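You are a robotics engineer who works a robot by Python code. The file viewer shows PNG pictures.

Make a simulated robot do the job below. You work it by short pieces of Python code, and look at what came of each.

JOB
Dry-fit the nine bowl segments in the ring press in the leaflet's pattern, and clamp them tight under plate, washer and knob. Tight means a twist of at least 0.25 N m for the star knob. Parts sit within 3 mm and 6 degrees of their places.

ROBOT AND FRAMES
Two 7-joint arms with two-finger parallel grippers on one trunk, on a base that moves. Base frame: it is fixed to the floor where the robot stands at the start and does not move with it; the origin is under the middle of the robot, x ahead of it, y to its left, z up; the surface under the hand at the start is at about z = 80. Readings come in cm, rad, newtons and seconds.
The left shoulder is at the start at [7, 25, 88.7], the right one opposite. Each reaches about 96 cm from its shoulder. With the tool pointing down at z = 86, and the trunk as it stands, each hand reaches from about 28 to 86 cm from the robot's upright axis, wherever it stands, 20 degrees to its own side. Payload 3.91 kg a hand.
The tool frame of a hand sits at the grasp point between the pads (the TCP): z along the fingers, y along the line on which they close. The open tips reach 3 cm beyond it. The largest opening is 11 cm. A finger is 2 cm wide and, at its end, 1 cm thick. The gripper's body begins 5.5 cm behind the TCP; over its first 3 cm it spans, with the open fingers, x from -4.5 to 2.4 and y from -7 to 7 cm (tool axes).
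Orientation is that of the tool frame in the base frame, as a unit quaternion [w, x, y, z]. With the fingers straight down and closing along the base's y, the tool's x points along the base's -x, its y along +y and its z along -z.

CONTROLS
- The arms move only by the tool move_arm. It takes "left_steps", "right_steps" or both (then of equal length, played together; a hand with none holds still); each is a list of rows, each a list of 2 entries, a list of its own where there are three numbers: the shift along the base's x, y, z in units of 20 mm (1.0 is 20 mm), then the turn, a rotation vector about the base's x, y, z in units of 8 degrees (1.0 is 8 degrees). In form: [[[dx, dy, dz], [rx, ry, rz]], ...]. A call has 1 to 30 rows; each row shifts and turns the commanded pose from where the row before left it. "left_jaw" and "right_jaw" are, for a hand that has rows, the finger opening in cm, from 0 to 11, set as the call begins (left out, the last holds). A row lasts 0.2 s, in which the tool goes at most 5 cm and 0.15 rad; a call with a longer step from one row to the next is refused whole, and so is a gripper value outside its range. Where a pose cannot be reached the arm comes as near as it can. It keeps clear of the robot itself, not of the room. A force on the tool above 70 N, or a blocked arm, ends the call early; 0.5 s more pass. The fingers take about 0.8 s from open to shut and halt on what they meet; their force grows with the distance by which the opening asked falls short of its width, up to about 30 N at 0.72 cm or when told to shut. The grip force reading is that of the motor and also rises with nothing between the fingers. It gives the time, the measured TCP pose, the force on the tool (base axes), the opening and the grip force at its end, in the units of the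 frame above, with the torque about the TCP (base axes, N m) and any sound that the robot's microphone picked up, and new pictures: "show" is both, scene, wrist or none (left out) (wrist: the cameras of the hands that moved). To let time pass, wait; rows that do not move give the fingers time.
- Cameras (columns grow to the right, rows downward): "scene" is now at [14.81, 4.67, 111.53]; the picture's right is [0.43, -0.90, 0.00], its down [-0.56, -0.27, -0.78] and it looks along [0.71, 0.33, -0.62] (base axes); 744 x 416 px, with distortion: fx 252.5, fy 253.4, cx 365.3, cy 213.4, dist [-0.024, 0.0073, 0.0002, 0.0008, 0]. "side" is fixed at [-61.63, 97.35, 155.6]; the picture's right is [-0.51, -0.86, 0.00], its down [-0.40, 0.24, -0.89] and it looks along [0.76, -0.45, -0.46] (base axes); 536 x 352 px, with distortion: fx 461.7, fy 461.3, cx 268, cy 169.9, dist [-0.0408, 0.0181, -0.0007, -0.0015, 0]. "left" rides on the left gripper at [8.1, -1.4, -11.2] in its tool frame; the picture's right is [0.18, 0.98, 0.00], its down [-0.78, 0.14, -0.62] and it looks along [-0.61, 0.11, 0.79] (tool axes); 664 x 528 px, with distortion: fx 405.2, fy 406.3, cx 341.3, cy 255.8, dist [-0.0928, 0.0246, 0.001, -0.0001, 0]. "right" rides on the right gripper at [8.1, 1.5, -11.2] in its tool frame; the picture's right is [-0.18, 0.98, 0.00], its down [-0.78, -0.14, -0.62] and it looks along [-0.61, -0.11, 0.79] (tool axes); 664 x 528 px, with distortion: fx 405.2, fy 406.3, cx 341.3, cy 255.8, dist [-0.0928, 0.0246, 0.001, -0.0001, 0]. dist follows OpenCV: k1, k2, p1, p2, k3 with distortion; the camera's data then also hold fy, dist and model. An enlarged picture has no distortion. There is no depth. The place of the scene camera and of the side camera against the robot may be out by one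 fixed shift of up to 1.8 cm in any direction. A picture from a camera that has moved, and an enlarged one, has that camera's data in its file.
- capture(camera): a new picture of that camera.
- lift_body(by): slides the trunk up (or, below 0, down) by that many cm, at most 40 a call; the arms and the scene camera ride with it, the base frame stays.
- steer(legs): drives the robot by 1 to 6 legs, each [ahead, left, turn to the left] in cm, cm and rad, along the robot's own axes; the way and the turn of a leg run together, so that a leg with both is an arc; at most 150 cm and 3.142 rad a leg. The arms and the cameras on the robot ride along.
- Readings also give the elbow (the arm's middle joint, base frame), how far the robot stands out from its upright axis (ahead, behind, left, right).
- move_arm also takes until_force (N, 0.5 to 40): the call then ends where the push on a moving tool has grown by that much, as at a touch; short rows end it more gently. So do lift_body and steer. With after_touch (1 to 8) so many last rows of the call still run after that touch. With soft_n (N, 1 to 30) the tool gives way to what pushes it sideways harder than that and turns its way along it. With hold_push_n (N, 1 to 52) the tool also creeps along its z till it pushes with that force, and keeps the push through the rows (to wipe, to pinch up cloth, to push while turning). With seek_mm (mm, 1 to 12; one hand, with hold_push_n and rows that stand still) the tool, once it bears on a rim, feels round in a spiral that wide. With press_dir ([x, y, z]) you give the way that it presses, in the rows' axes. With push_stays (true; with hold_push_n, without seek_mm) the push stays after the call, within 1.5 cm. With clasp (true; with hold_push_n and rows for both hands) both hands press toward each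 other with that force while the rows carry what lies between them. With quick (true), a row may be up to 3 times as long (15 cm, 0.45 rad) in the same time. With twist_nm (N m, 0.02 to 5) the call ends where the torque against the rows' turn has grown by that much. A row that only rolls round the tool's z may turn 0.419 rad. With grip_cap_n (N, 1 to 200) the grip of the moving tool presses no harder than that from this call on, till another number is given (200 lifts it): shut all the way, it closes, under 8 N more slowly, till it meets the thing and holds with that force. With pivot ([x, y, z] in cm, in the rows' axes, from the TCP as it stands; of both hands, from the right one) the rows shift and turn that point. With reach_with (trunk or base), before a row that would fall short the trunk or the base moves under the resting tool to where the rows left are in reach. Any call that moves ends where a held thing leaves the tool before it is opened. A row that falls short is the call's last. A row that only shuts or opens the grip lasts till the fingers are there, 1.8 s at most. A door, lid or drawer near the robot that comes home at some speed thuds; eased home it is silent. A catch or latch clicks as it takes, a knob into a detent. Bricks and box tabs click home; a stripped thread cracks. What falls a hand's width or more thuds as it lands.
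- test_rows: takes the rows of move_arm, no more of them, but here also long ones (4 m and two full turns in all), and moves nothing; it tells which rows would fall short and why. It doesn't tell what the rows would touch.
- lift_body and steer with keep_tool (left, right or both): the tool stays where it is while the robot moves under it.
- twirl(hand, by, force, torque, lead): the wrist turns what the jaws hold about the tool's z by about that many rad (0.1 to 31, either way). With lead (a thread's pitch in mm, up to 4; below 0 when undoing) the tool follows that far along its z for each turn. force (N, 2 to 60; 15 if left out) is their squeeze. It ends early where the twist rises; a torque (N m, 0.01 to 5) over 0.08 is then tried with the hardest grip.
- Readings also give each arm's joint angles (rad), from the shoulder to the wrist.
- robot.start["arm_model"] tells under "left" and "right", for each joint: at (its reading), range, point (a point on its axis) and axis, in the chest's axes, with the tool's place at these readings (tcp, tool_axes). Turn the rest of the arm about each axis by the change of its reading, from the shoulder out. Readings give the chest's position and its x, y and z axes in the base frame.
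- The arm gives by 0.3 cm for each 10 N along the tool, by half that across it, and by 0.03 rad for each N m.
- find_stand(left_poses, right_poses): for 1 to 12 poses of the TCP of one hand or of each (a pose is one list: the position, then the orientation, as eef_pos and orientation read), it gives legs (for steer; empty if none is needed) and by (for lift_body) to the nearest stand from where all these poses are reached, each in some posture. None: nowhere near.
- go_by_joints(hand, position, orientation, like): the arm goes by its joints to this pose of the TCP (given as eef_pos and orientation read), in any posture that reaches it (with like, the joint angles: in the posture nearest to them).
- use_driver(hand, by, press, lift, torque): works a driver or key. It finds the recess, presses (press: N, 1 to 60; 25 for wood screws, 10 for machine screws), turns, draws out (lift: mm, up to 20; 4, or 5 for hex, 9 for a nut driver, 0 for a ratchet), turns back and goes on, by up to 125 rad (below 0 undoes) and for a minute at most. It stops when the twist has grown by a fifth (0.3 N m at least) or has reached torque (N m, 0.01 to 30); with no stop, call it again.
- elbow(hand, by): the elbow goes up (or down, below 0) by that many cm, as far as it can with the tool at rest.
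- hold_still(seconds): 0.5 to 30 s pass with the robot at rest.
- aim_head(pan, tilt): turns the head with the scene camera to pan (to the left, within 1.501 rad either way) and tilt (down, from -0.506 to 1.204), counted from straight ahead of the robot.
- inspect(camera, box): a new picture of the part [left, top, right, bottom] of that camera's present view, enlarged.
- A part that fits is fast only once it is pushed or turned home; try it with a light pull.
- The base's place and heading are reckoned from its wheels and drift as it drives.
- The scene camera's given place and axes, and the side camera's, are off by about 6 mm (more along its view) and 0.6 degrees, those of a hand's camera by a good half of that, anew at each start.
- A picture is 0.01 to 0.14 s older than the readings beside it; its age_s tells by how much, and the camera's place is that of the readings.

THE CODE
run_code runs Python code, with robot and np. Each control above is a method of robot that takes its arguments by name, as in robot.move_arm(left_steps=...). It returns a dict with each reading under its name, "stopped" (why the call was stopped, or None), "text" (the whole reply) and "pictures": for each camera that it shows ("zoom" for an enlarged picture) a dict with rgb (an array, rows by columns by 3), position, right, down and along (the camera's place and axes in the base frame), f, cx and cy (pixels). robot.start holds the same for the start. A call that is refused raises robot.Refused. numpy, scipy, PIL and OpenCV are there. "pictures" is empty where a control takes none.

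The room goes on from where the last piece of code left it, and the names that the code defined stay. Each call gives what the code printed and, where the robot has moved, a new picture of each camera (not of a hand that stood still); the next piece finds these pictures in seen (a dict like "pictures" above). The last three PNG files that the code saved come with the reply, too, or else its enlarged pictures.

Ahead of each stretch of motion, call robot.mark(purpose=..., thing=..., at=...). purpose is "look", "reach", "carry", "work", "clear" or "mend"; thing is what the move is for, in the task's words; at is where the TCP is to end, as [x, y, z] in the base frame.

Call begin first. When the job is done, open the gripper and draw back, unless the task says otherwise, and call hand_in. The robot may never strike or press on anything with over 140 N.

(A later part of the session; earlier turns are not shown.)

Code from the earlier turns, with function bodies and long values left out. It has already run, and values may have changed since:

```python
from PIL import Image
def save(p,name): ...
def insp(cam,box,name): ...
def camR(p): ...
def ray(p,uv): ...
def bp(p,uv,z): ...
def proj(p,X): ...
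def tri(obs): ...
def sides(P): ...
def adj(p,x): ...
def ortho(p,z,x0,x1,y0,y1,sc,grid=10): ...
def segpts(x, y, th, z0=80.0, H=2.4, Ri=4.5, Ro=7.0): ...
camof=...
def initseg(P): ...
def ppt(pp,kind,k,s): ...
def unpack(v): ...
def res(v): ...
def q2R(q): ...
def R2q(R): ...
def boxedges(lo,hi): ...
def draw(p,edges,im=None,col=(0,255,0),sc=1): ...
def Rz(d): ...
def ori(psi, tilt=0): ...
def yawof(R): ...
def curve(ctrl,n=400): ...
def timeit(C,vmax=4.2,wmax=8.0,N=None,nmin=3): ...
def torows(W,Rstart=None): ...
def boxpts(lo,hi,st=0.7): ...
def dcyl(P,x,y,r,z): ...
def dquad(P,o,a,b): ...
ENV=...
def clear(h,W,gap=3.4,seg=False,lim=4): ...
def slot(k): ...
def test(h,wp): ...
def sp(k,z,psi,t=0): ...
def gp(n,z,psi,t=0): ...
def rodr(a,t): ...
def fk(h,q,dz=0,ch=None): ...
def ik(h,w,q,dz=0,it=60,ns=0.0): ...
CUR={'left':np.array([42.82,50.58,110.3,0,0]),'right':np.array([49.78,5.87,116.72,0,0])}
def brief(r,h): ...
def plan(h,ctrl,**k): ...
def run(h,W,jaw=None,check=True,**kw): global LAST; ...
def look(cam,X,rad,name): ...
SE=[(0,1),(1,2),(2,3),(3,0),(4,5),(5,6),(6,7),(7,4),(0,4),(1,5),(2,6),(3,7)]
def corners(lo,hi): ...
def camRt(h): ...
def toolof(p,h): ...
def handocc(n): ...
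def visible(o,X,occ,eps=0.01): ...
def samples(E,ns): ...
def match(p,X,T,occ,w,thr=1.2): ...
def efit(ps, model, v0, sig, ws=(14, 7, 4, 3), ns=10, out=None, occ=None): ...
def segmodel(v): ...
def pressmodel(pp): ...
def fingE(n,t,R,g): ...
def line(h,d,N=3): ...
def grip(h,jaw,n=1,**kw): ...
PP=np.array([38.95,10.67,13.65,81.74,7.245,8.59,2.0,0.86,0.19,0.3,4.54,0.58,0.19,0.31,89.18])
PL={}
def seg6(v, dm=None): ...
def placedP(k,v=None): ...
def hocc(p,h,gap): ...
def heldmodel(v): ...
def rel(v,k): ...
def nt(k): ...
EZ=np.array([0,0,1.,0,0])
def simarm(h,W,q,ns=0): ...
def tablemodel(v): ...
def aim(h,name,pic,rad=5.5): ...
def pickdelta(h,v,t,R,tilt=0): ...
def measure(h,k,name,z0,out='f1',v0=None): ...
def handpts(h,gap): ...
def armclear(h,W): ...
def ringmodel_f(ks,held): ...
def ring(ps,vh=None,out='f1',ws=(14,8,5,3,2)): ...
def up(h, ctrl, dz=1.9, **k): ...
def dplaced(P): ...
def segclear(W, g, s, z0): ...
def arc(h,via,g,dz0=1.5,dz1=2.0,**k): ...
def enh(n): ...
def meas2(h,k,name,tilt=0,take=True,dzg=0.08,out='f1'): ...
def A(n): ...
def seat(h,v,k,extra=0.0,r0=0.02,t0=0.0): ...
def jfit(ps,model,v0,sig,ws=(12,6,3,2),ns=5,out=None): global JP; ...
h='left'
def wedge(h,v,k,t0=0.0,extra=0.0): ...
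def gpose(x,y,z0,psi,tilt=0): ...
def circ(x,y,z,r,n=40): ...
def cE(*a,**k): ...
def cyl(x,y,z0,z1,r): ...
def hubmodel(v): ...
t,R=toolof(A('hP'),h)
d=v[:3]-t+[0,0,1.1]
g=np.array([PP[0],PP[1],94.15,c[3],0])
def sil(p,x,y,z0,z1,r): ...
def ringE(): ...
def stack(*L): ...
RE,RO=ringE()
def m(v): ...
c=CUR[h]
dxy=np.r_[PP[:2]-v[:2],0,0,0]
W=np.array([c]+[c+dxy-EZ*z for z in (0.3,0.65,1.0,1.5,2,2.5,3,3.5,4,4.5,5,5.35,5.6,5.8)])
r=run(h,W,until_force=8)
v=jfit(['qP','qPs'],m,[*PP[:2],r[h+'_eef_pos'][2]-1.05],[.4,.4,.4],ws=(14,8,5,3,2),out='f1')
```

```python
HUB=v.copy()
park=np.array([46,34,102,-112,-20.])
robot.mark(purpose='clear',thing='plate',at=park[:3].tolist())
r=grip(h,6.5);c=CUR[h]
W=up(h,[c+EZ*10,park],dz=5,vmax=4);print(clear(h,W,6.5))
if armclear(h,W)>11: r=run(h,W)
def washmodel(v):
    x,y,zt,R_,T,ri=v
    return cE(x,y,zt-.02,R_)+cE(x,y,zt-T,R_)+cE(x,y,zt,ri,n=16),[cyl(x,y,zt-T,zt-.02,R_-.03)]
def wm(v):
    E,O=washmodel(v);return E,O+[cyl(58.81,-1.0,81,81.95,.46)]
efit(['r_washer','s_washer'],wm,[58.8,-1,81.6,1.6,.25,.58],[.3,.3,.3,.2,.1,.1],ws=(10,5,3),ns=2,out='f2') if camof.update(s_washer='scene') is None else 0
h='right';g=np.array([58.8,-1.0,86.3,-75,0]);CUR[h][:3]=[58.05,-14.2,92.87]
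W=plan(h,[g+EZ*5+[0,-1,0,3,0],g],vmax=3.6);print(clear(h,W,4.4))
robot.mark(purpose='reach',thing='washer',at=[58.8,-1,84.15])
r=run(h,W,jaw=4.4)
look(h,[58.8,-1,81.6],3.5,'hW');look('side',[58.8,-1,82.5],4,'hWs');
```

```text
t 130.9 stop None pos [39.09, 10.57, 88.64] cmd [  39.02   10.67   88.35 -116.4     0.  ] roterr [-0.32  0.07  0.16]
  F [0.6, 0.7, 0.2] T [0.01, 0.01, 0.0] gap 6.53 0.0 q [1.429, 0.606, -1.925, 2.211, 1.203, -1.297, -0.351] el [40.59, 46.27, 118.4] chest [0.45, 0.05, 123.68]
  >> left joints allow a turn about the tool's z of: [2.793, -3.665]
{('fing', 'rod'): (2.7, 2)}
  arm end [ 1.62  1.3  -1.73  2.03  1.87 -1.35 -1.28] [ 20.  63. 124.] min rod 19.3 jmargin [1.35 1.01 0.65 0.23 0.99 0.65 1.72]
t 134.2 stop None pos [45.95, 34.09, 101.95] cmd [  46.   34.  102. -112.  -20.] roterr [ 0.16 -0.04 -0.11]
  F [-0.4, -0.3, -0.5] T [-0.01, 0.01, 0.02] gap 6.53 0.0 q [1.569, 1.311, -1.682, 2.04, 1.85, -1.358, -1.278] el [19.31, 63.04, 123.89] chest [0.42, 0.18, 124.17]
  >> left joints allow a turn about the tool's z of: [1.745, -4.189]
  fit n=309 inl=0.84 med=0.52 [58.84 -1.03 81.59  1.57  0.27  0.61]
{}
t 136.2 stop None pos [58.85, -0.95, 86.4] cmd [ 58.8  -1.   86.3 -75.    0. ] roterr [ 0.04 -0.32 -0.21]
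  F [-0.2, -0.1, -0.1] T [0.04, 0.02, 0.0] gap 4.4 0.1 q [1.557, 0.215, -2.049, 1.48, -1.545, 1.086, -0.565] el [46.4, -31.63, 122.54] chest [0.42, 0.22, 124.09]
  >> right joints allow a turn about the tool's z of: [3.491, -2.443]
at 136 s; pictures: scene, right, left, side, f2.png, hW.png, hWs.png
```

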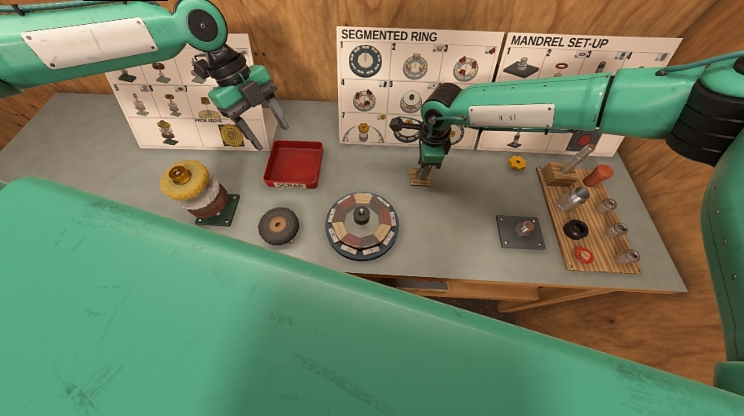

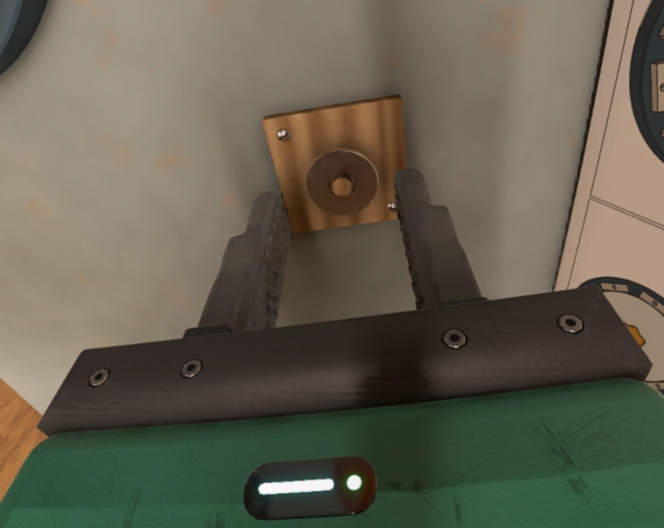

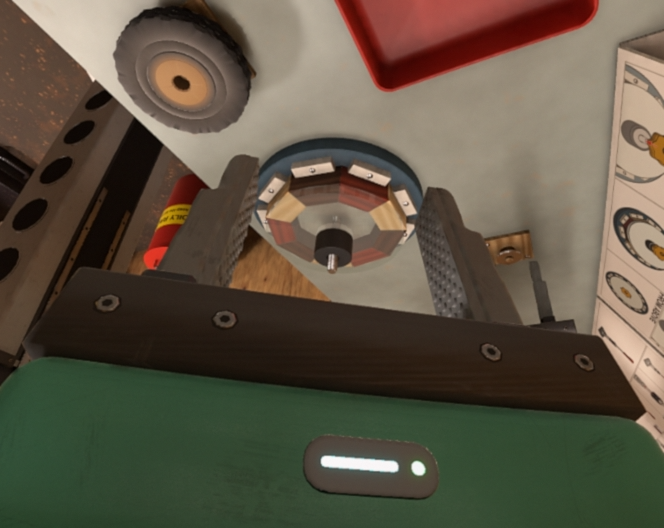

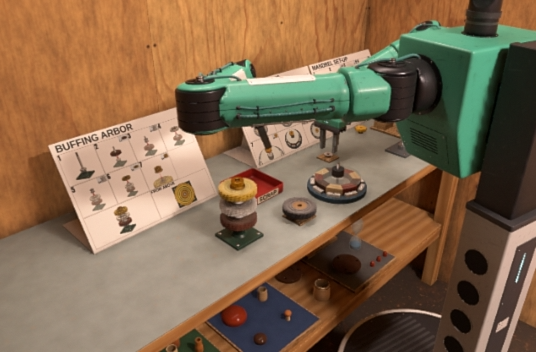

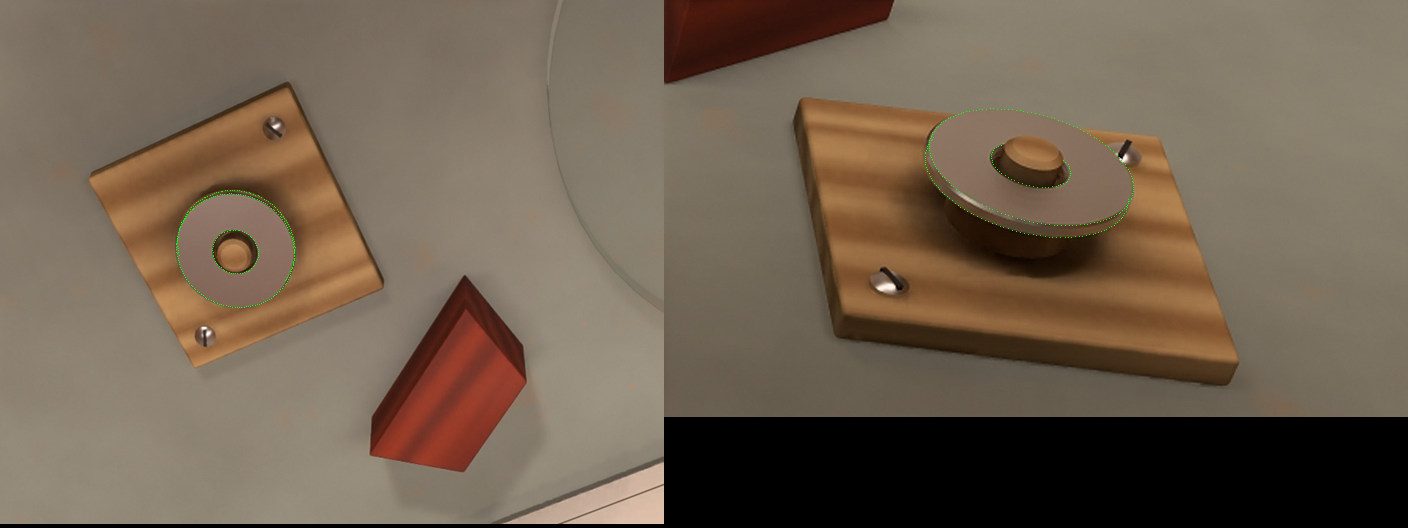

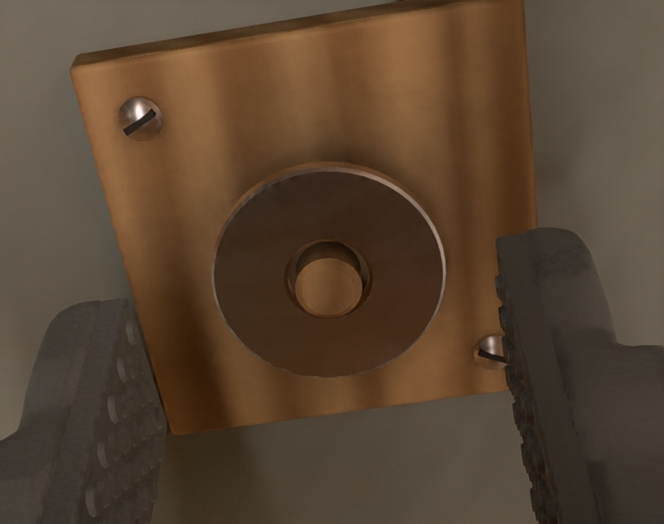

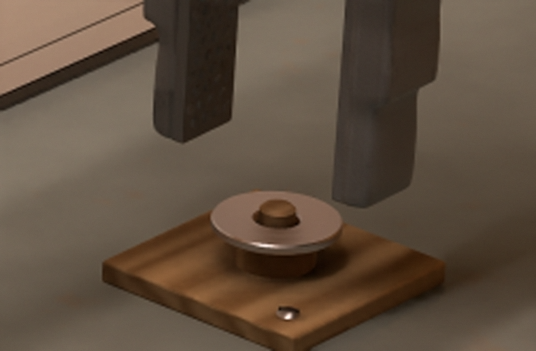

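```python
v=efit(['hW'],wm,[58.8,-1,81.6,1.6,.28,.6],[.5,.5,.5,.001,.05,.05],ws=(18,10,5,3),ns=2,out='f1');t,R=toolof(A('hW'),h);print(t,v[:3]-t)
vs=efit(['hWs'],wm,[58.8,-1,81.6,1.6,.28,.6],[.5,.5,.001,.1,.05,.05],ws=(12,6,3),ns=2,out='f2')
ps=A('hWs');F=np.array([[.98,2.2,2.98],[.98,-2.2,2.98],[-.98,2.2,2.98]])@R.T+t;off=(np.array([(182,143),(333,199),(232,119)])-proj(ps,F));print(off)
X,e=tri([(A('hW'),proj(A('hW'),v[:3])[0]),(ps,proj(ps,vs[:3])[0]-off.mean(0))]);print(X,e,X-t)
```

```text
fit n=167 inl=0.99 med=0.12 [58.76 -1.23 81.23  1.6   0.02  0.5 ]
[58.65 -0.94 86.36] [ 0.1  -0.29 -5.13]
  fit n=150 inl=0.83 med=0.39 [58.79 -1.01 81.6   1.59  0.22  0.58]
[[-2.71  3.48]
 [ 4.02  5.07]
 [-2.47  3.46]]
[58.73 -0.97 81.74] [0. 0.] [ 0.08 -0.03 -4.62]
at 136 s; pictures: f1.png, f2.png
```

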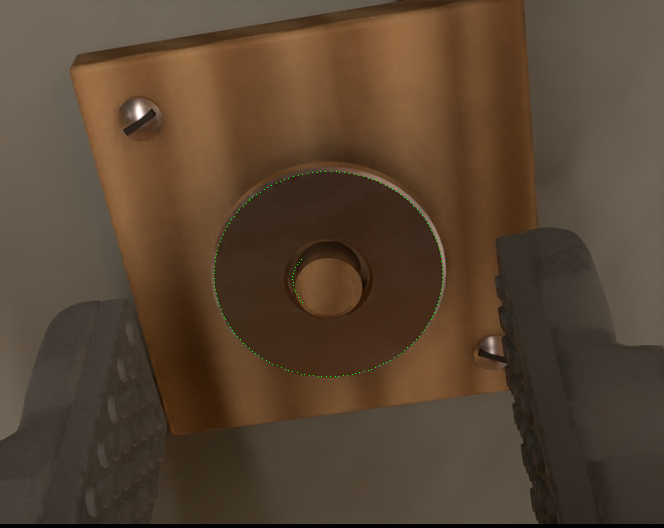

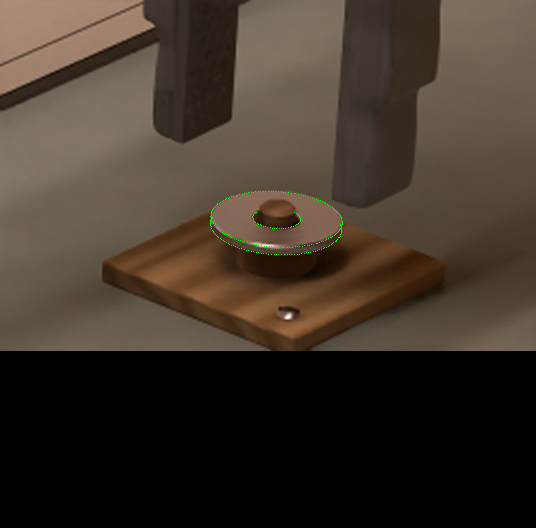

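```python
CUR[h][:3]=[58.75,-0.96,86.35]
r=run(h,line(h,X-t+[0,0,2.45],3));r=grip(h,0)
c=CUR[h];g=np.array([PP[0],PP[1],92.4,c[3],0])
W=arc(h,[c+EZ*10,g+EZ*3.5],g,dz0=1.5,dz1=0.6,vmax=3.6);print(np.c_[np.hypot(*(W[:,:2]-PP[:2]).T),W[:,2]-3])
robot.mark(purpose='carry',thing='washer',at=[PP[0],PP[1],90.5])
if r[h+'_finger_gap']>2.8:
    r=run(h,W)
    look(h,[*PP[:2],89],3.2,'pW');look('side',[*PP[:2],89],3.2,'pWs');look('left',[*PP[:2],89],3.5,'pWl')
```

```text
t 137.2 stop None pos [58.84, -0.97, 84.19] cmd [ 58.83  -0.99  84.18 -75.     0.  ] roterr [ 0.04 -0.32 -0.21]
  F [-0.6, -0.1, 0.3] T [-0.02, 0.01, -0.02] gap 4.4 0.1 q [1.522, 0.204, -2.061, 1.45, -1.564, 1.065, -0.572] el [46.28, -31.62, 120.97] chest [0.43, 0.21, 124.09]
  >> right joints allow a turn about the tool's z of: [3.491, -2.269]
t 138.2 stop None pos [58.83, -0.96, 84.21] cmd [ 58.83  -0.99  84.18 -75.     0.  ] roterr [-0.16 -0.02 -0.21]
  F [-0.1, -0.6, -0.3] T [0.01, 0.01, -0.01] gap 3.11 29.6 q [1.522, 0.202, -2.061, 1.449, -1.562, 1.068, -0.574] el [46.18, -31.32, 121.39] chest [0.43, 0.21, 124.09]
  >> right joints allow a turn about the tool's z of: [3.491, -2.269]
[[23.04 81.18]
 [23.04 82.25]
 [22.62 84.6 ]
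 [20.46 87.13]
 [17.56 88.79]
 [14.41 89.92]
 [11.15 90.69]
 [ 7.83 91.15]
 [ 4.48 91.3 ]
 [ 1.54 91.02]
 [ 0.01 90.13]
 [ 0.   89.4 ]]
t 140.9 stop None pos [38.95, 10.84, 92.27] cmd [ 38.95  10.67  92.4  -75.     0.  ] roterr [ 0.    0.   -0.21]
  F [0.1, 0.1, -1.0] T [-0.01, -0.01, 0.0] gap 3.11 30.1 q [1.681, -0.031, -1.993, 1.864, -1.59, 1.133, 0.047] el [46.88, -21.87, 127.22] chest [0.39, 0.24, 123.64]
  >> right joints allow a turn about the tool's z of: [2.967, -2.967]
at 141 s; pictures: scene, right, side, pW.png, pWs.png, pWl.png
```

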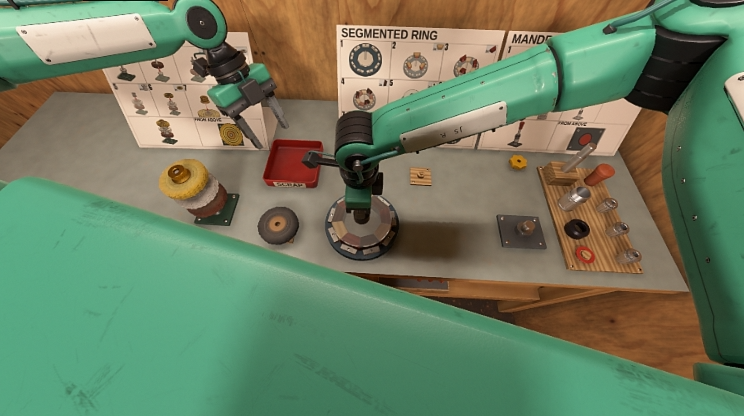

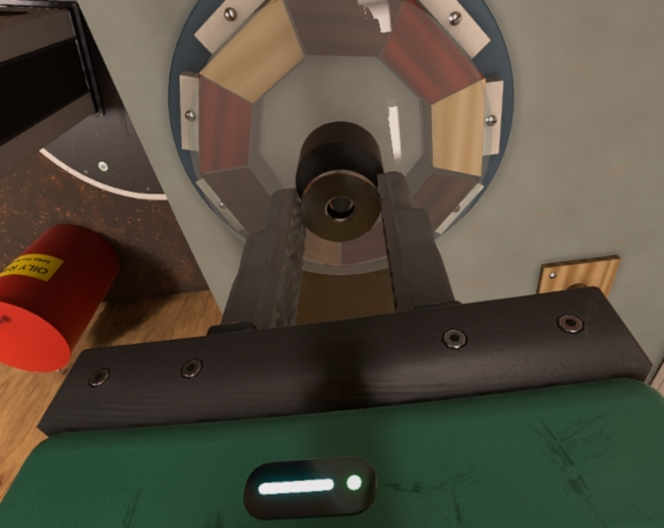

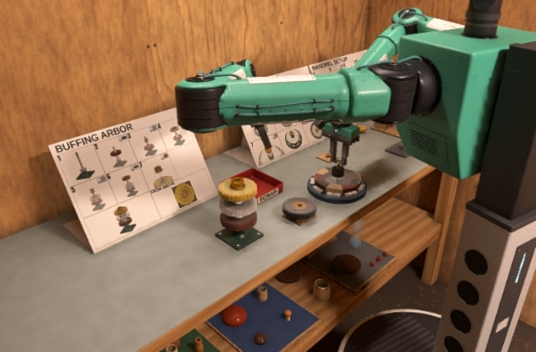

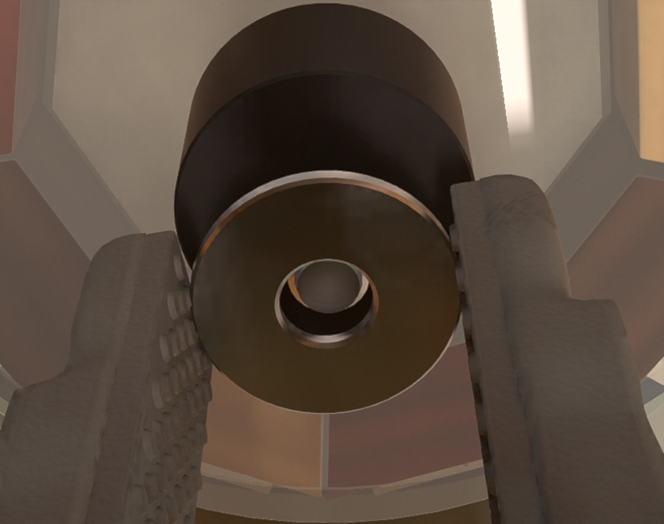

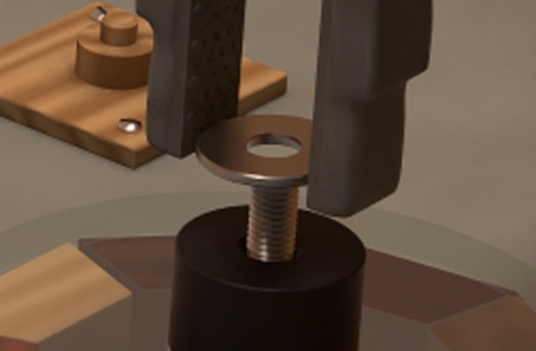

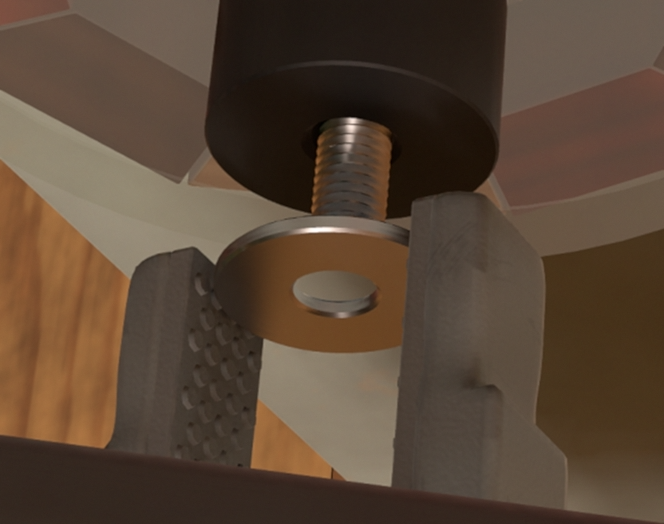

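```python
def latoff(obs):
    Am=[];b_=[]
    for n,uh,ur in obs:
        p=A(n);L=np.linalg.norm(PP[:2]-p['position'][:2]);a=ray(p,uh)[0][:2];q=ray(p,ur)[0][:2];a/=np.linalg.norm(a);q/=np.linalg.norm(q)
        nn=np.array([-q[1],q[0]]);Am.append(nn);b_.append(L*(a@nn))
    x=np.linalg.lstsq(np.array(Am),np.array(b_),rcond=None)[0];print('lat',np.array(b_),'offset',x,'res',np.array(Am)@x-b_);return x
e=latoff([('pW',(327,303),(329,287)),('pWs',(273.5,147),(272.5,220)),('pWl',(336,294),(350,200))])
Xw,_=tri([(A('pWs'),(273.5,147)),(A('pWl'),(336,294))]);Xh,_=tri([(A('pWs'),(270,248)),(A('pWl'),(352,140))]);print(Xw,Xh,Xw-Xh)
if np.linalg.norm(e)<0.3:
    c=CUR[h];dxy=np.r_[-e,0,0,0]
    W=np.array([c]+[c+dxy-EZ*z for z in (0.15,0.45,0.8,1.2,1.55,1.8,1.95)])
    r=run(h,W,until_force=5)
    look(h,[*PP[:2],88],3.2,'qW');look('side',[*PP[:2],88.5],3.2,'qWs');look('left',[*PP[:2],88.5],3.5,'qWl')
```

```text
lat [-0.02  0.1  -0.08] offset [-0.04  0.16] res [-0.  0.  0.]
[38.98 10.77 89.79] [38.99 10.66 87.35] [-0.01  0.12  2.44]
t 142.6 stop None pos [39.0, 10.51, 90.51] cmd [ 38.99  10.51  90.45 -75.     0.  ] roterr [ 0.    0.   -0.05]
  F [-0.5, 0.8, 2.6] T [0.04, -0.01, 0.03] gap 3.11 29.7 q [1.653, -0.033, -2.021, 1.854, -1.623, 1.114, 0.051] el [46.86, -21.9, 126.27] chest [0.37, 0.27, 123.65]
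  >> right joints allow a turn about the tool's z of: [2.967, -2.967]
at 143 s; pictures: scene, right, side, qW.png, qWs.png, qWl.png
```

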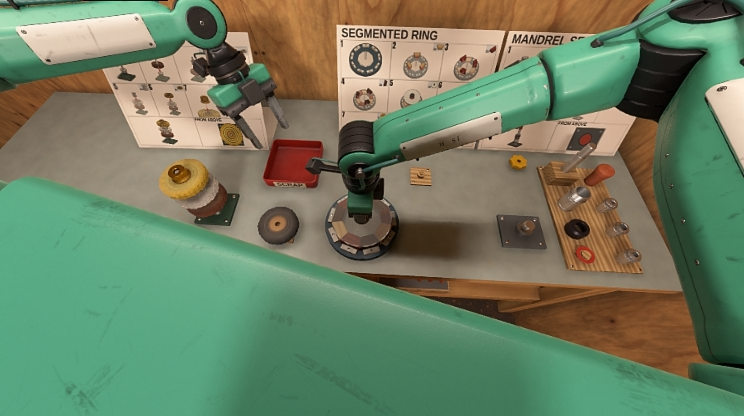

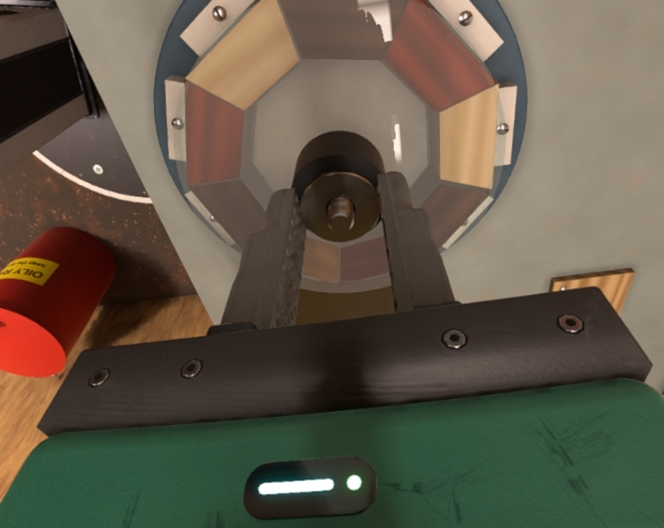

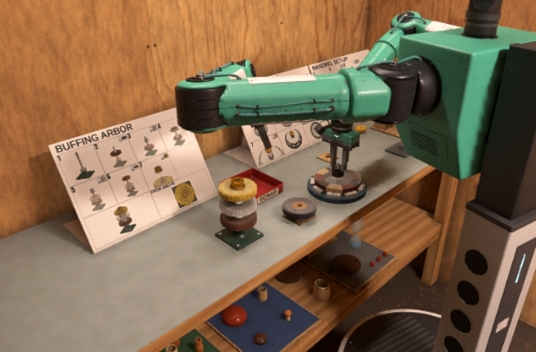

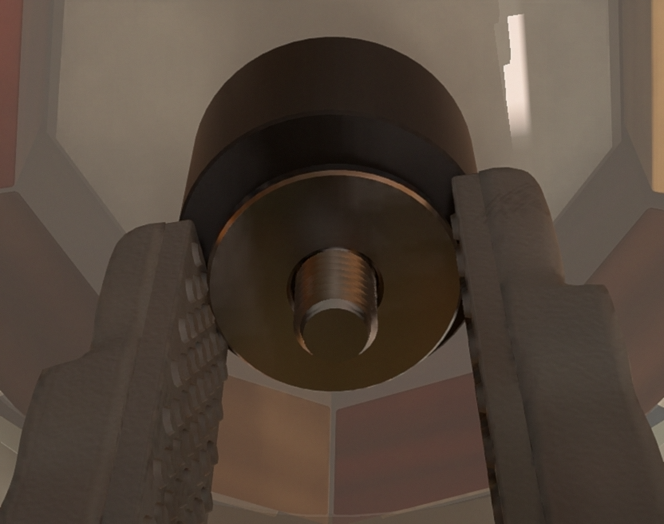

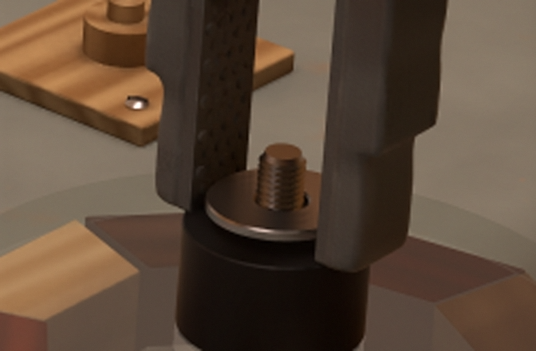

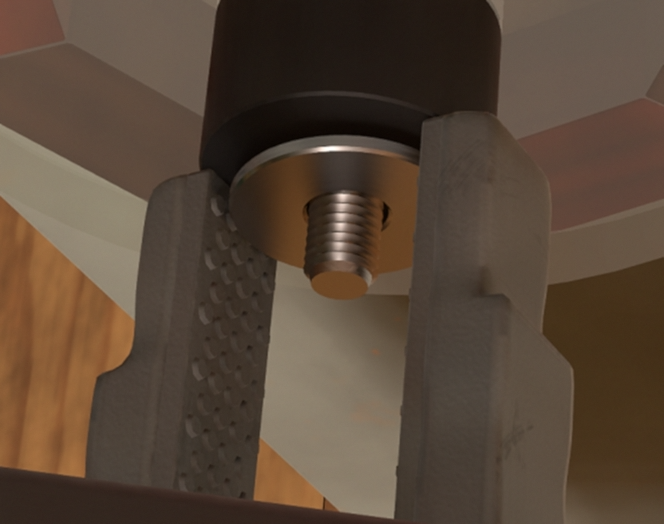

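```python
Xk,e_=tri([(A('s_knob'),(347,183)),(A('sd_knob'),(245,173)),(A('r_knob'),(298,347))]);print(Xk,e_)
look('scene',Xk,4.5,'sK')
x,y,z=Xk
Image.fromarray(np.hstack([ortho(A(n),z,x-4,x+4,y-4,y+4,50,grid=0) for n in('sK','s_knob','sd_knob')])).save('o1.png')
print(bp(A('sd_knob'),[(203,250),(276,252)],80),tri([(A('sK'),(372,208)),(A('sd_knob'),(245,173))]))
look('scene',[70,-34,86],14,'sK2');
```

```text
[ 71.16 -27.62  82.26] [0.04 0.03 0.06]
[[ 71.28 -26.34  80.  ]
 [ 70.04 -28.1   80.  ]] (array([ 71.06, -27.33,  82.42]), array([0.14, 0.14]))
at 143 s; pictures: sK.png, o1.png, sK2.png
```

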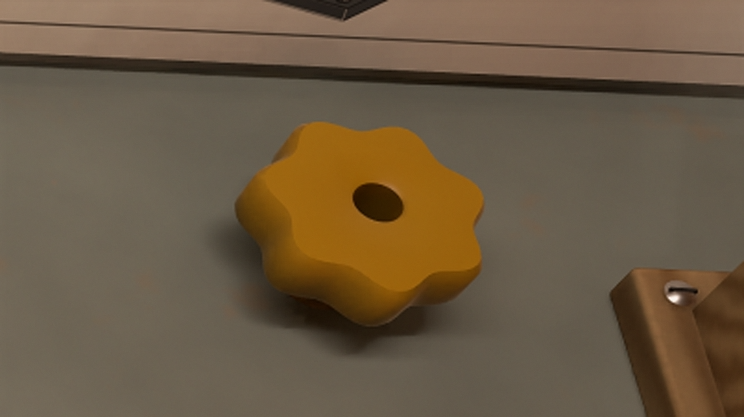

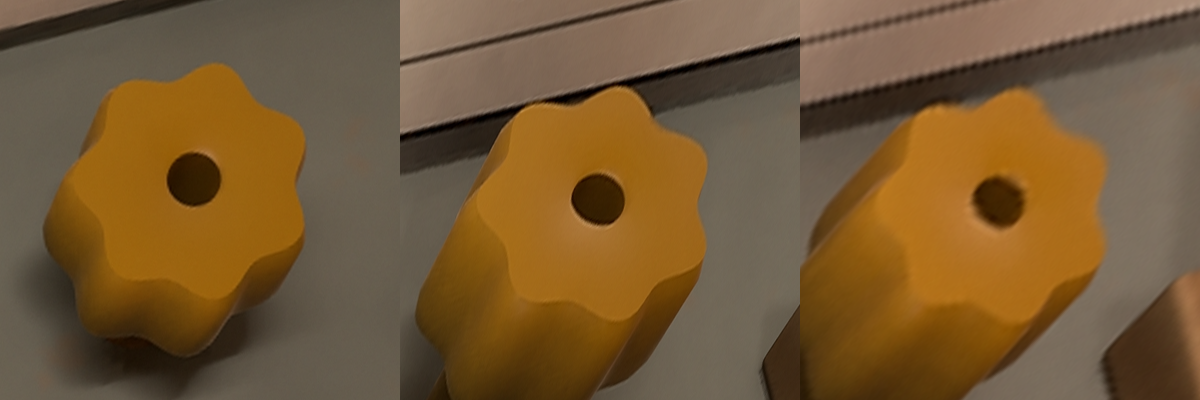

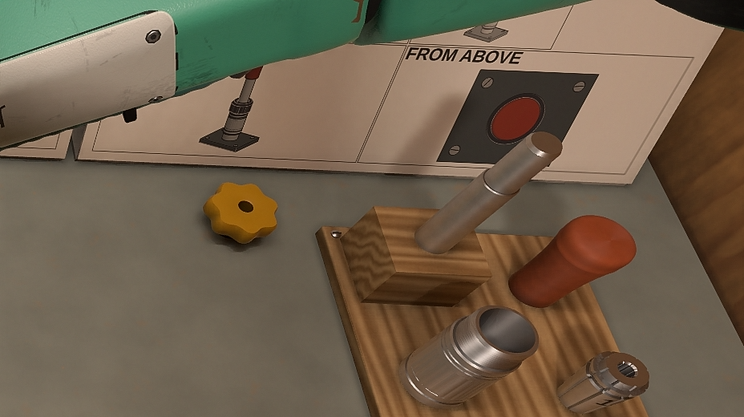

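```python
ENV['pin']=lambda P:np.minimum(dcyl(P,72.5,-41,1.5,97),dcyl(P,61,-37,3,89))
robot.mark(purpose='clear',thing='washer',at=(CUR[h]+EZ*4)[:3].tolist())
r=run(h,np.array([CUR[h],CUR[h]+0.1*EZ,CUR[h]+0.1*EZ,CUR[h]+0.1*EZ]),jaw=6.2,check=False);c=CUR[h]
g=np.array([71.16,-27.6,87.3,-24.6,0])
W=up(h,[c+EZ*6,[66,-22,94,-30,0],g+EZ*4,g],dz=3,vmax=4.2);cl=clear(h,W,6.2);print(cl,clear(h,g-3.4*EZ,6.2))
robot.mark(purpose='reach',thing='star knob',at=[71.16,-27.6,83.9])
if armclear(h,W)>8: r=run(h,W)
look(h,Xk,4.2,'hK');look('side',Xk+[0,0,1],5,'hKs');look('left',[*PP[:2],88],3.5,'wl2');
```

```text
t 143.3 stop None pos [39.03, 10.5, 90.52] cmd [ 38.99  10.51  90.55 -75.     0.  ] roterr [ 0.07  0.09 -0.3 ]
  F [0.2, 0.2, 0.4] T [0.04, -0.01, -0.02] gap 6.19 0.1 q [1.653, -0.033, -2.019, 1.852, -1.621, 1.115, 0.049] el [46.86, -21.9, 126.27] chest [0.39, 0.26, 123.64]
  >> right joints allow a turn about the tool's z of: [2.967, -2.967]
{('fing', 'rod'): (2.6, 1)} {('fing', 'leafM'): (2.5, 0)}
  arm end [ 1.54  0.55 -2.02  1.17 -1.4   1.13 -2.13] [ 42. -45. 122.] min pin 15.2 jmargin [1.22 0.37 0.52 0.61 1.27 0.82 0.87]
t 147.6 stop None pos [71.18, -27.57, 87.31] cmd [ 71.16 -27.6   87.3  -24.6    0.  ] roterr [-0.07 -0.34 -0.36]
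  F [-0.5, 0.2, -0.2] T [0.04, -0.03, -0.04] gap 6.19 0.0 q [1.546, 0.565, -2.014, 1.19, -1.417, 1.133, -2.112] el [41.66, -44.69, 121.99] chest [0.41, -0.0, 123.61]
  >> right joints allow a turn about the tool's z of: [5.236, -0.873]
at 148 s; pictures: scene, right, side, hK.png, hKs.png, wl2.png
```

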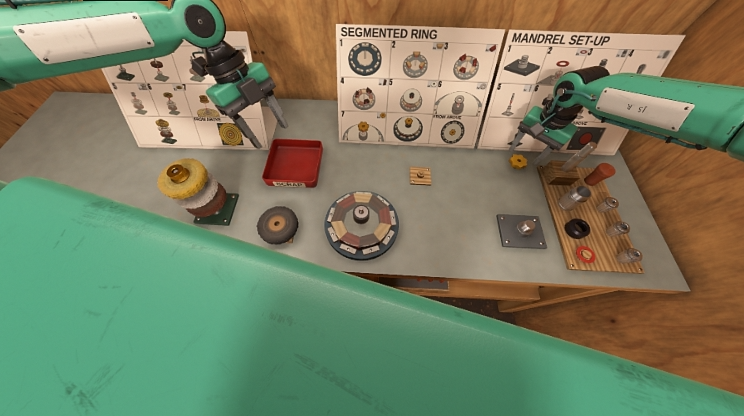

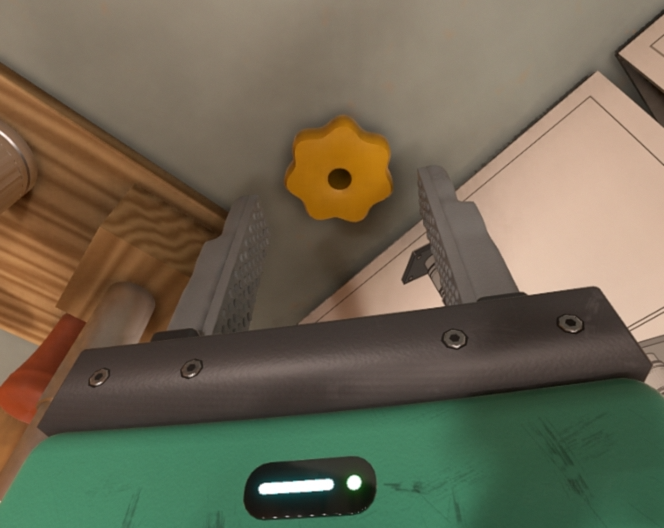

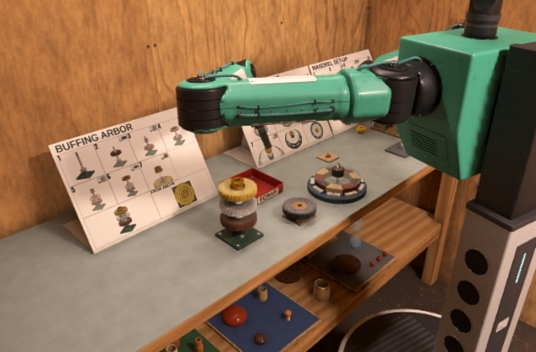

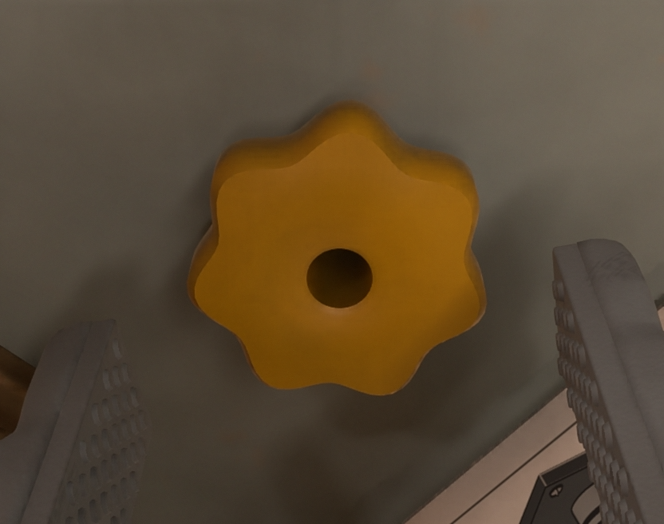

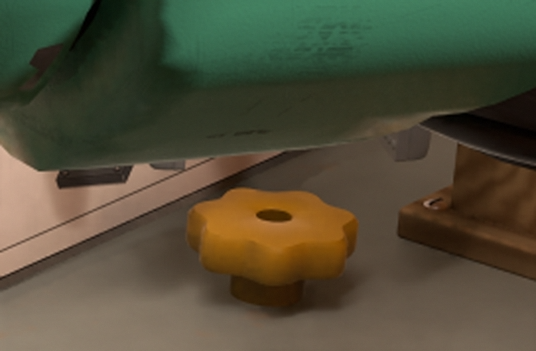

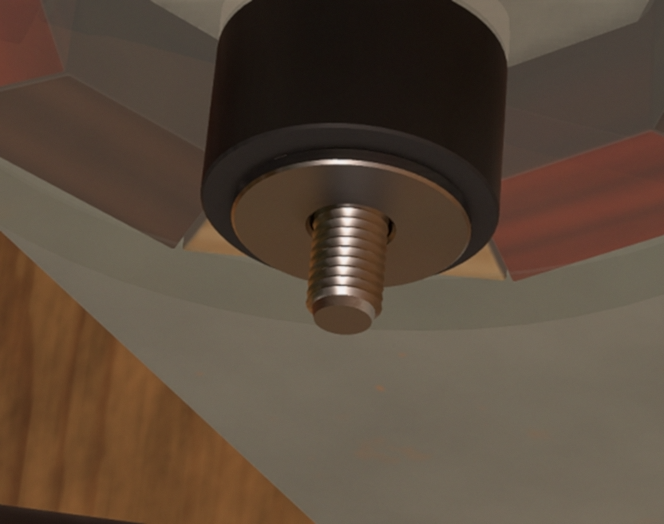

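```python
p=A('hK');t,R=toolof(p,h);X=bp(p,(339.5,278),82.26)[0];Lb=bp(p,[(352,132),(459,190),(481,315),(394,394),(275,388),(195,295),(226,178)],82.26)-X
an=np.degrees(np.arctan2(Lb[:,1],Lb[:,0]));print(X,t,an,np.linalg.norm(Lb,axis=1));a0=np.degrees(np.angle(np.exp(7j*np.radians(an)).sum()))/7
dy=(a0-(yawof(R)-90)+25.71)%51.43-25.71;print(a0,dy)
d=np.r_[X-t+[0,0,1.65]-0.11*R[:,1],dy,0];print(d)
if abs(dy)<6:
    r=run(h,line(h,d,4));r=grip(h,0);look(h,Xk,3.5,'gK')
    c=CUR[h];g=np.array([PP[0],PP[1]-0.1,93.75,85,0]);g[:3]-=0.11*ori(85)[:,1]
    W=arc(h,[c+EZ*11+[-2,2,0,5,0],[50,-3,97,55,0],g+EZ*3],g,dz0=2,dz1=0.6,vmax=4);cl=clear(h,W,4.7,True);print(np.c_[np.hypot(*(W[:,:2]-PP[:2]).T),W[:,2]-4,W[:,3]],cl)
    armclear(h,W);print(robot.test_rows(right_steps=torows(W))['text'])
```

```text
[ 71.23 -27.54  82.26] [ 71.19 -27.48  87.47] [ 140.36   94.04   38.71  -12.22  -63.09 -117.71 -169.48] [2.43 2.39 2.47 2.46 2.42 2.41 2.44]
-12.783697482554839 -0.8143201777807079
[-0.   -0.17 -3.56 -0.81  0.  ]
t 148.8 stop None pos [71.26, -27.69, 83.76] cmd [ 71.16 -27.77  83.74 -25.41   0.  ] roterr [-0.14 -0.09  0.12]
  F [-0.2, -0.6, -0.3] T [-0.02, -0.01, 0.01] gap 6.19 0.0 q [1.489, 0.538, -2.032, 1.136, -1.417, 1.082, -2.122] el [41.9, -43.81, 119.93] chest [0.63, 0.08, 123.66]
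  >> right joints allow a turn about the tool's z of: [5.236, -0.873]
t 149.9 stop None pos [71.3, -27.66, 83.67] cmd [ 71.16 -27.77  83.74 -25.41   0.  ] roterr [ 0.    0.   -0.24]
  F [-0.3, 0.6, -0.4] T [0.0, 0.01, -0.01] gap 4.59 29.7 q [1.487, 0.538, -2.028, 1.129, -1.412, 1.086, -2.124] el [41.9, -43.77, 119.86] chest [0.61, 0.08, 123.66]
  >> right joints allow a turn about the tool's z of: [5.236, -0.873]
[[ 50.15  79.74 -25.41]
 [ 50.15  80.95 -25.41]
 [ 49.43  83.53 -24.02]
 [ 47.23  86.57 -19.15]
 [ 44.24  88.82 -12.06]
 [ 41.15  90.2   -4.5 ]
 [ 38.11  91.06   3.05]
 [ 35.1   91.59  10.6 ]
 [ 32.11  91.9   18.16]
 [ 29.1   92.11  25.71]
 [ 26.01  92.32  33.26]
 [ 22.83  92.51  40.81]
 [ 19.54  92.67  48.37]
 [ 16.1   92.8   55.92]
 [ 12.41  92.88  63.45]
 [  8.64  92.87  70.4 ]
 [  4.87  92.65  76.89]
 [  1.62  91.94  82.48]
 [  0.17  90.57  84.97]
 [  0.15  89.75  85.  ]] {('fing', 'leafM'): (2.9, 0), ('seg', 'leafM'): (2.7, 0), ('seg', 'rod'): (0.2, 19), ('fing', 'rod'): (2.3, 19)}
  arm end [ 1.65 -0.   -1.93  1.87 -1.6   1.2  -2.76] [ 47. -23. 126.] min pin 13.7 jmargin [1.25 0.4  0.54 0.61 1.26 0.78 0.24]
every row is in reach
at 150 s; pictures: scene, right, side, gK.png
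```

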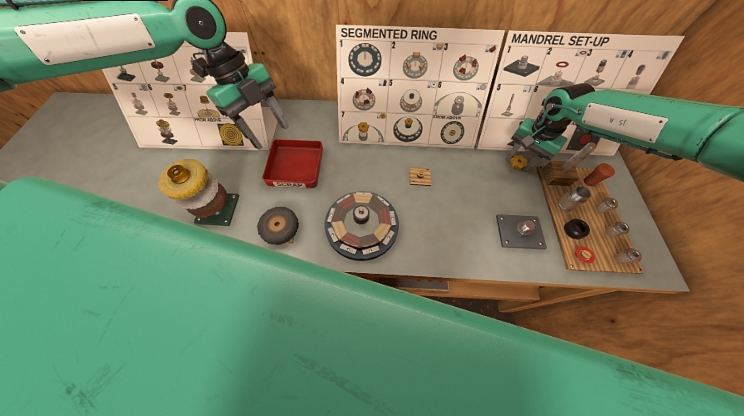

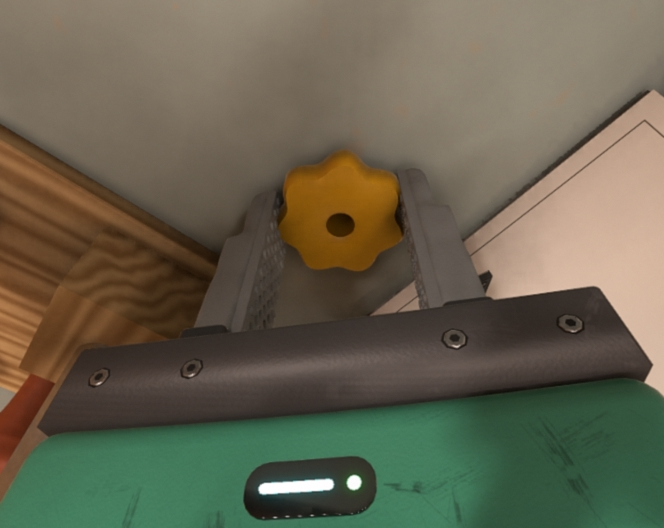

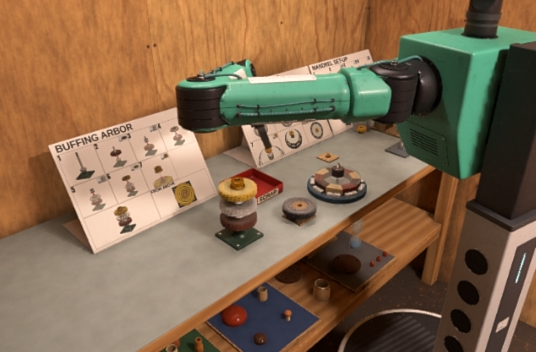

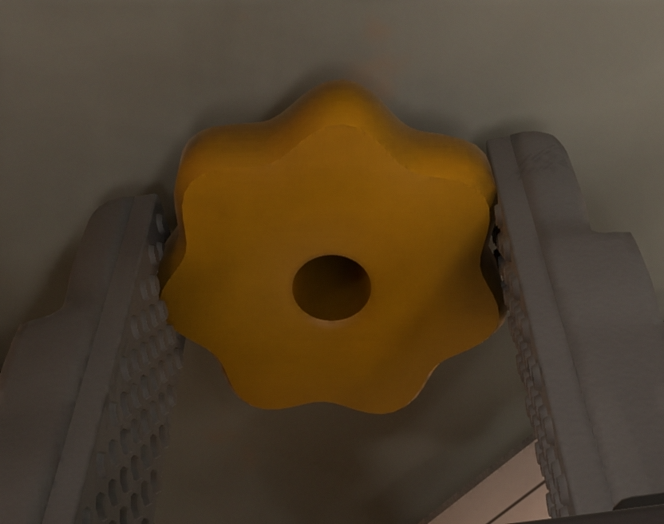

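```python
robot.mark(purpose='carry',thing='star knob',at=[PP[0],PP[1],93.0])
r=run(h,W)
look(h,[*PP[:2],90],4,'pK');look('side',[*PP[:2],90],3.6,'pKs');look('left',[*PP[:2],89.8],3.6,'pKl');
```

```text
t 154.1 stop None pos [38.89, 10.61, 93.79] cmd [39.06 10.56 93.75 85.    0.  ] roterr [ 0.33  0.15 -0.19]
  F [0.0, 0.9, -0.2] T [0.02, -0.03, 0.01] gap 4.59 30.0 q [1.656, 0.002, -1.934, 1.883, -1.602, 1.19, -2.749] el [46.93, -23.23, 126.57] chest [0.47, 0.14, 123.66]
  >> right joints allow a turn about the tool's z of: [5.76, -0.175]
at 154 s; pictures: scene, right, side, pK.png, pKs.png, pKl.png
```

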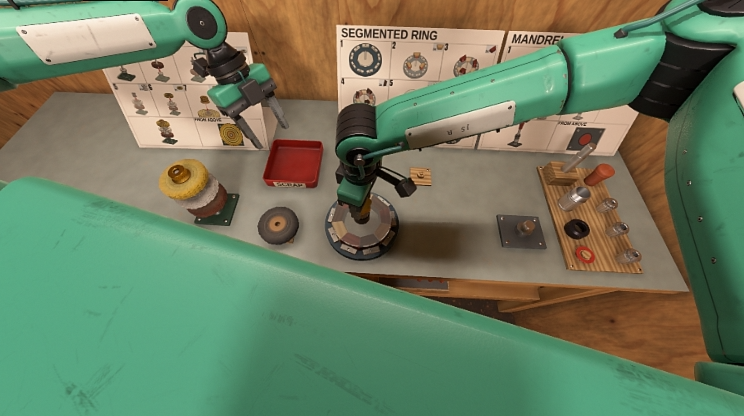

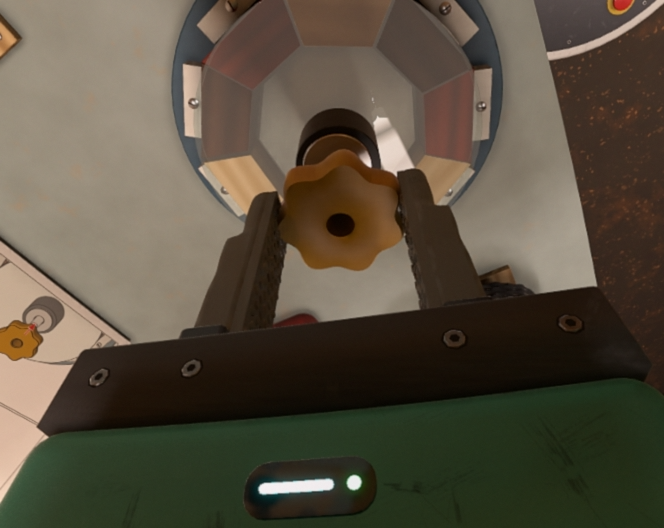

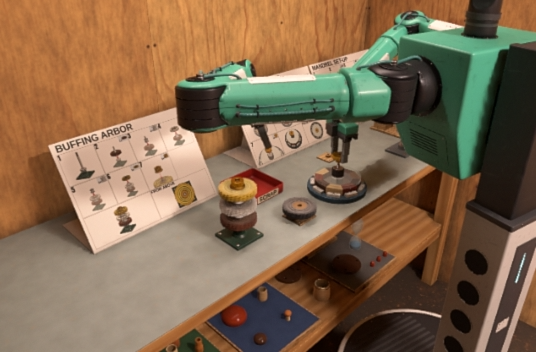

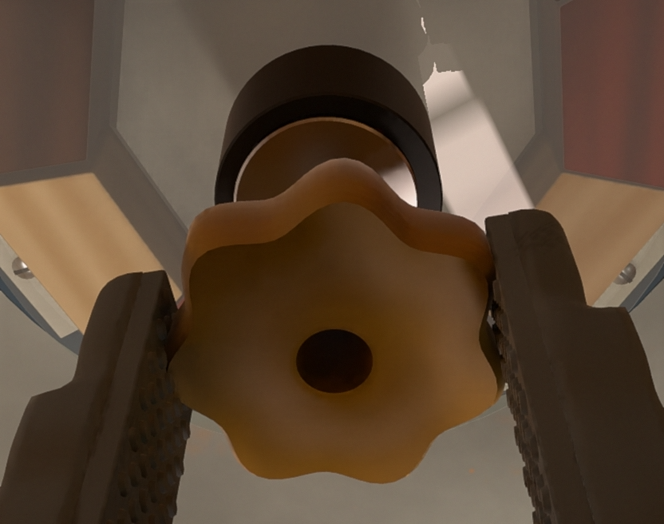

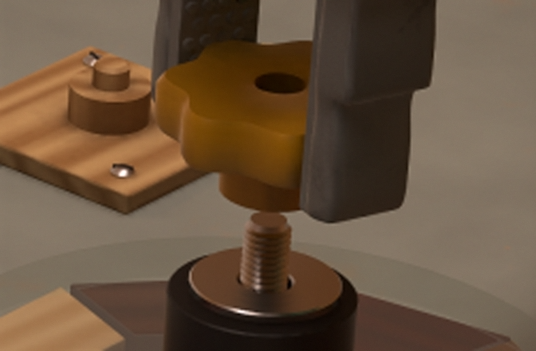

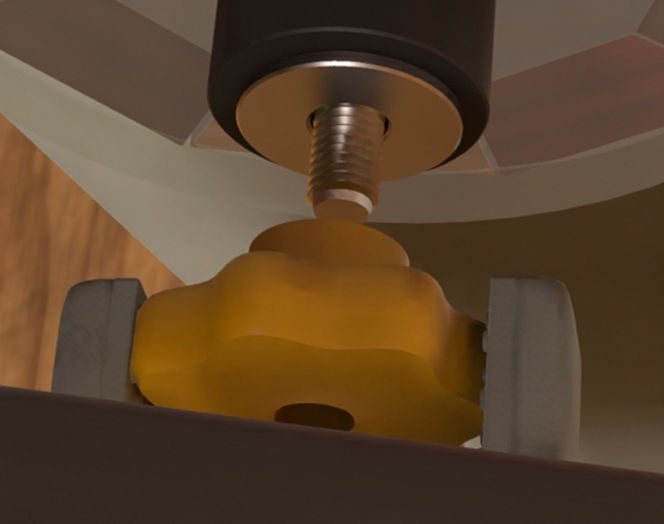

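```python
e1=latoff([('pK',(334.5,361),(328.5,200)),('pKs',(281,82.5),(266.5,255)),('pKl',(315,420),(344,175))])
e2=latoff([('pKs',(281,82.5),(266.5,255)),('pKl',(329.5,258),(344,175))])
Xt,_=tri([(A('pKs'),(281,82.5)),(A('pKl'),(315,420))]);Xr,_=tri([(A('pKs'),(269,220)),(A('pKl'),(341,211))]);print(Xt,Xr,Xt-Xr)
p=A('pK');t,R=toolof(p,h)
for dz in (1.45,1.55,1.65): print(dz,(bp(p,(334.5,361),t[2]-dz)[0]-t)@R)
print(bp(A('pKl'),[(139,279),(491,278)],Xt[2]-1.45),tri([(A('pKl'),(491,278)),(A('pKs'),(301,208))]))
```

```text
lat [ 0.08 -0.02 -0.11] offset [-0.09  0.05] res [0.01 0.   0.01]
lat [-0.02 -0.1 ] offset [-0.09  0.05] res [-0. -0.]
[38.83 10.7  92.41] [38.93 10.65 89.17] [-0.09  0.05  3.24]
1.45 [-0.01  0.    1.45]
1.55 [-0.07 -0.01  1.55]
1.65 [-0.14 -0.02  1.65]
[[36.68 12.2  90.96]
 [41.34 11.72 90.96]] (array([40.48,  8.3 , 88.59]), array([0.38, 0.38]))
at 154 s; pictures: none, as the robot has not moved
```

```python
c=CUR[h];dxy=np.r_[-e1,0,0,0]
W=np.array([c]+[c+dxy-EZ*z for z in (0.35,0.7,0.9,1.05,1.2,1.35,1.5,1.65)])
r=run(h,W,until_force=4)
look('side',[*PP[:2],90],3.6,'qKs');look('left',[*PP[:2],89.8],3.6,'qKl');
```

```text
t 155.9 stop stopped in row 7 (right hand): the force on the tool changed by as much as was asked; the commanded pose now lies on the row's line, as far along as the tool got pos [39.14, 10.55, 92.77] cmd [39.14 10.55 92.77 85.    0.  ] roterr [ 0.18  0.32 -0.35]
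  F [-2.9, -2.4, -1.7] T [-0.07, 0.14, -0.02] gap 4.59 30.2 q [1.639, -0.002, -1.948, 1.866, -1.613, 1.183, -2.756] el [46.85, -23.25, 125.58] chest [0.43, 0.14, 123.65]
  >> right joints allow a turn about the tool's z of: [5.76, -0.175]
  >> stopped in row 7 (right hand): the force on the tool changed by as much as was asked; the commanded pose now lies on the row's line, as far along as the tool got
at 156 s; pictures: scene, right, side, qKs.png, qKl.png
```

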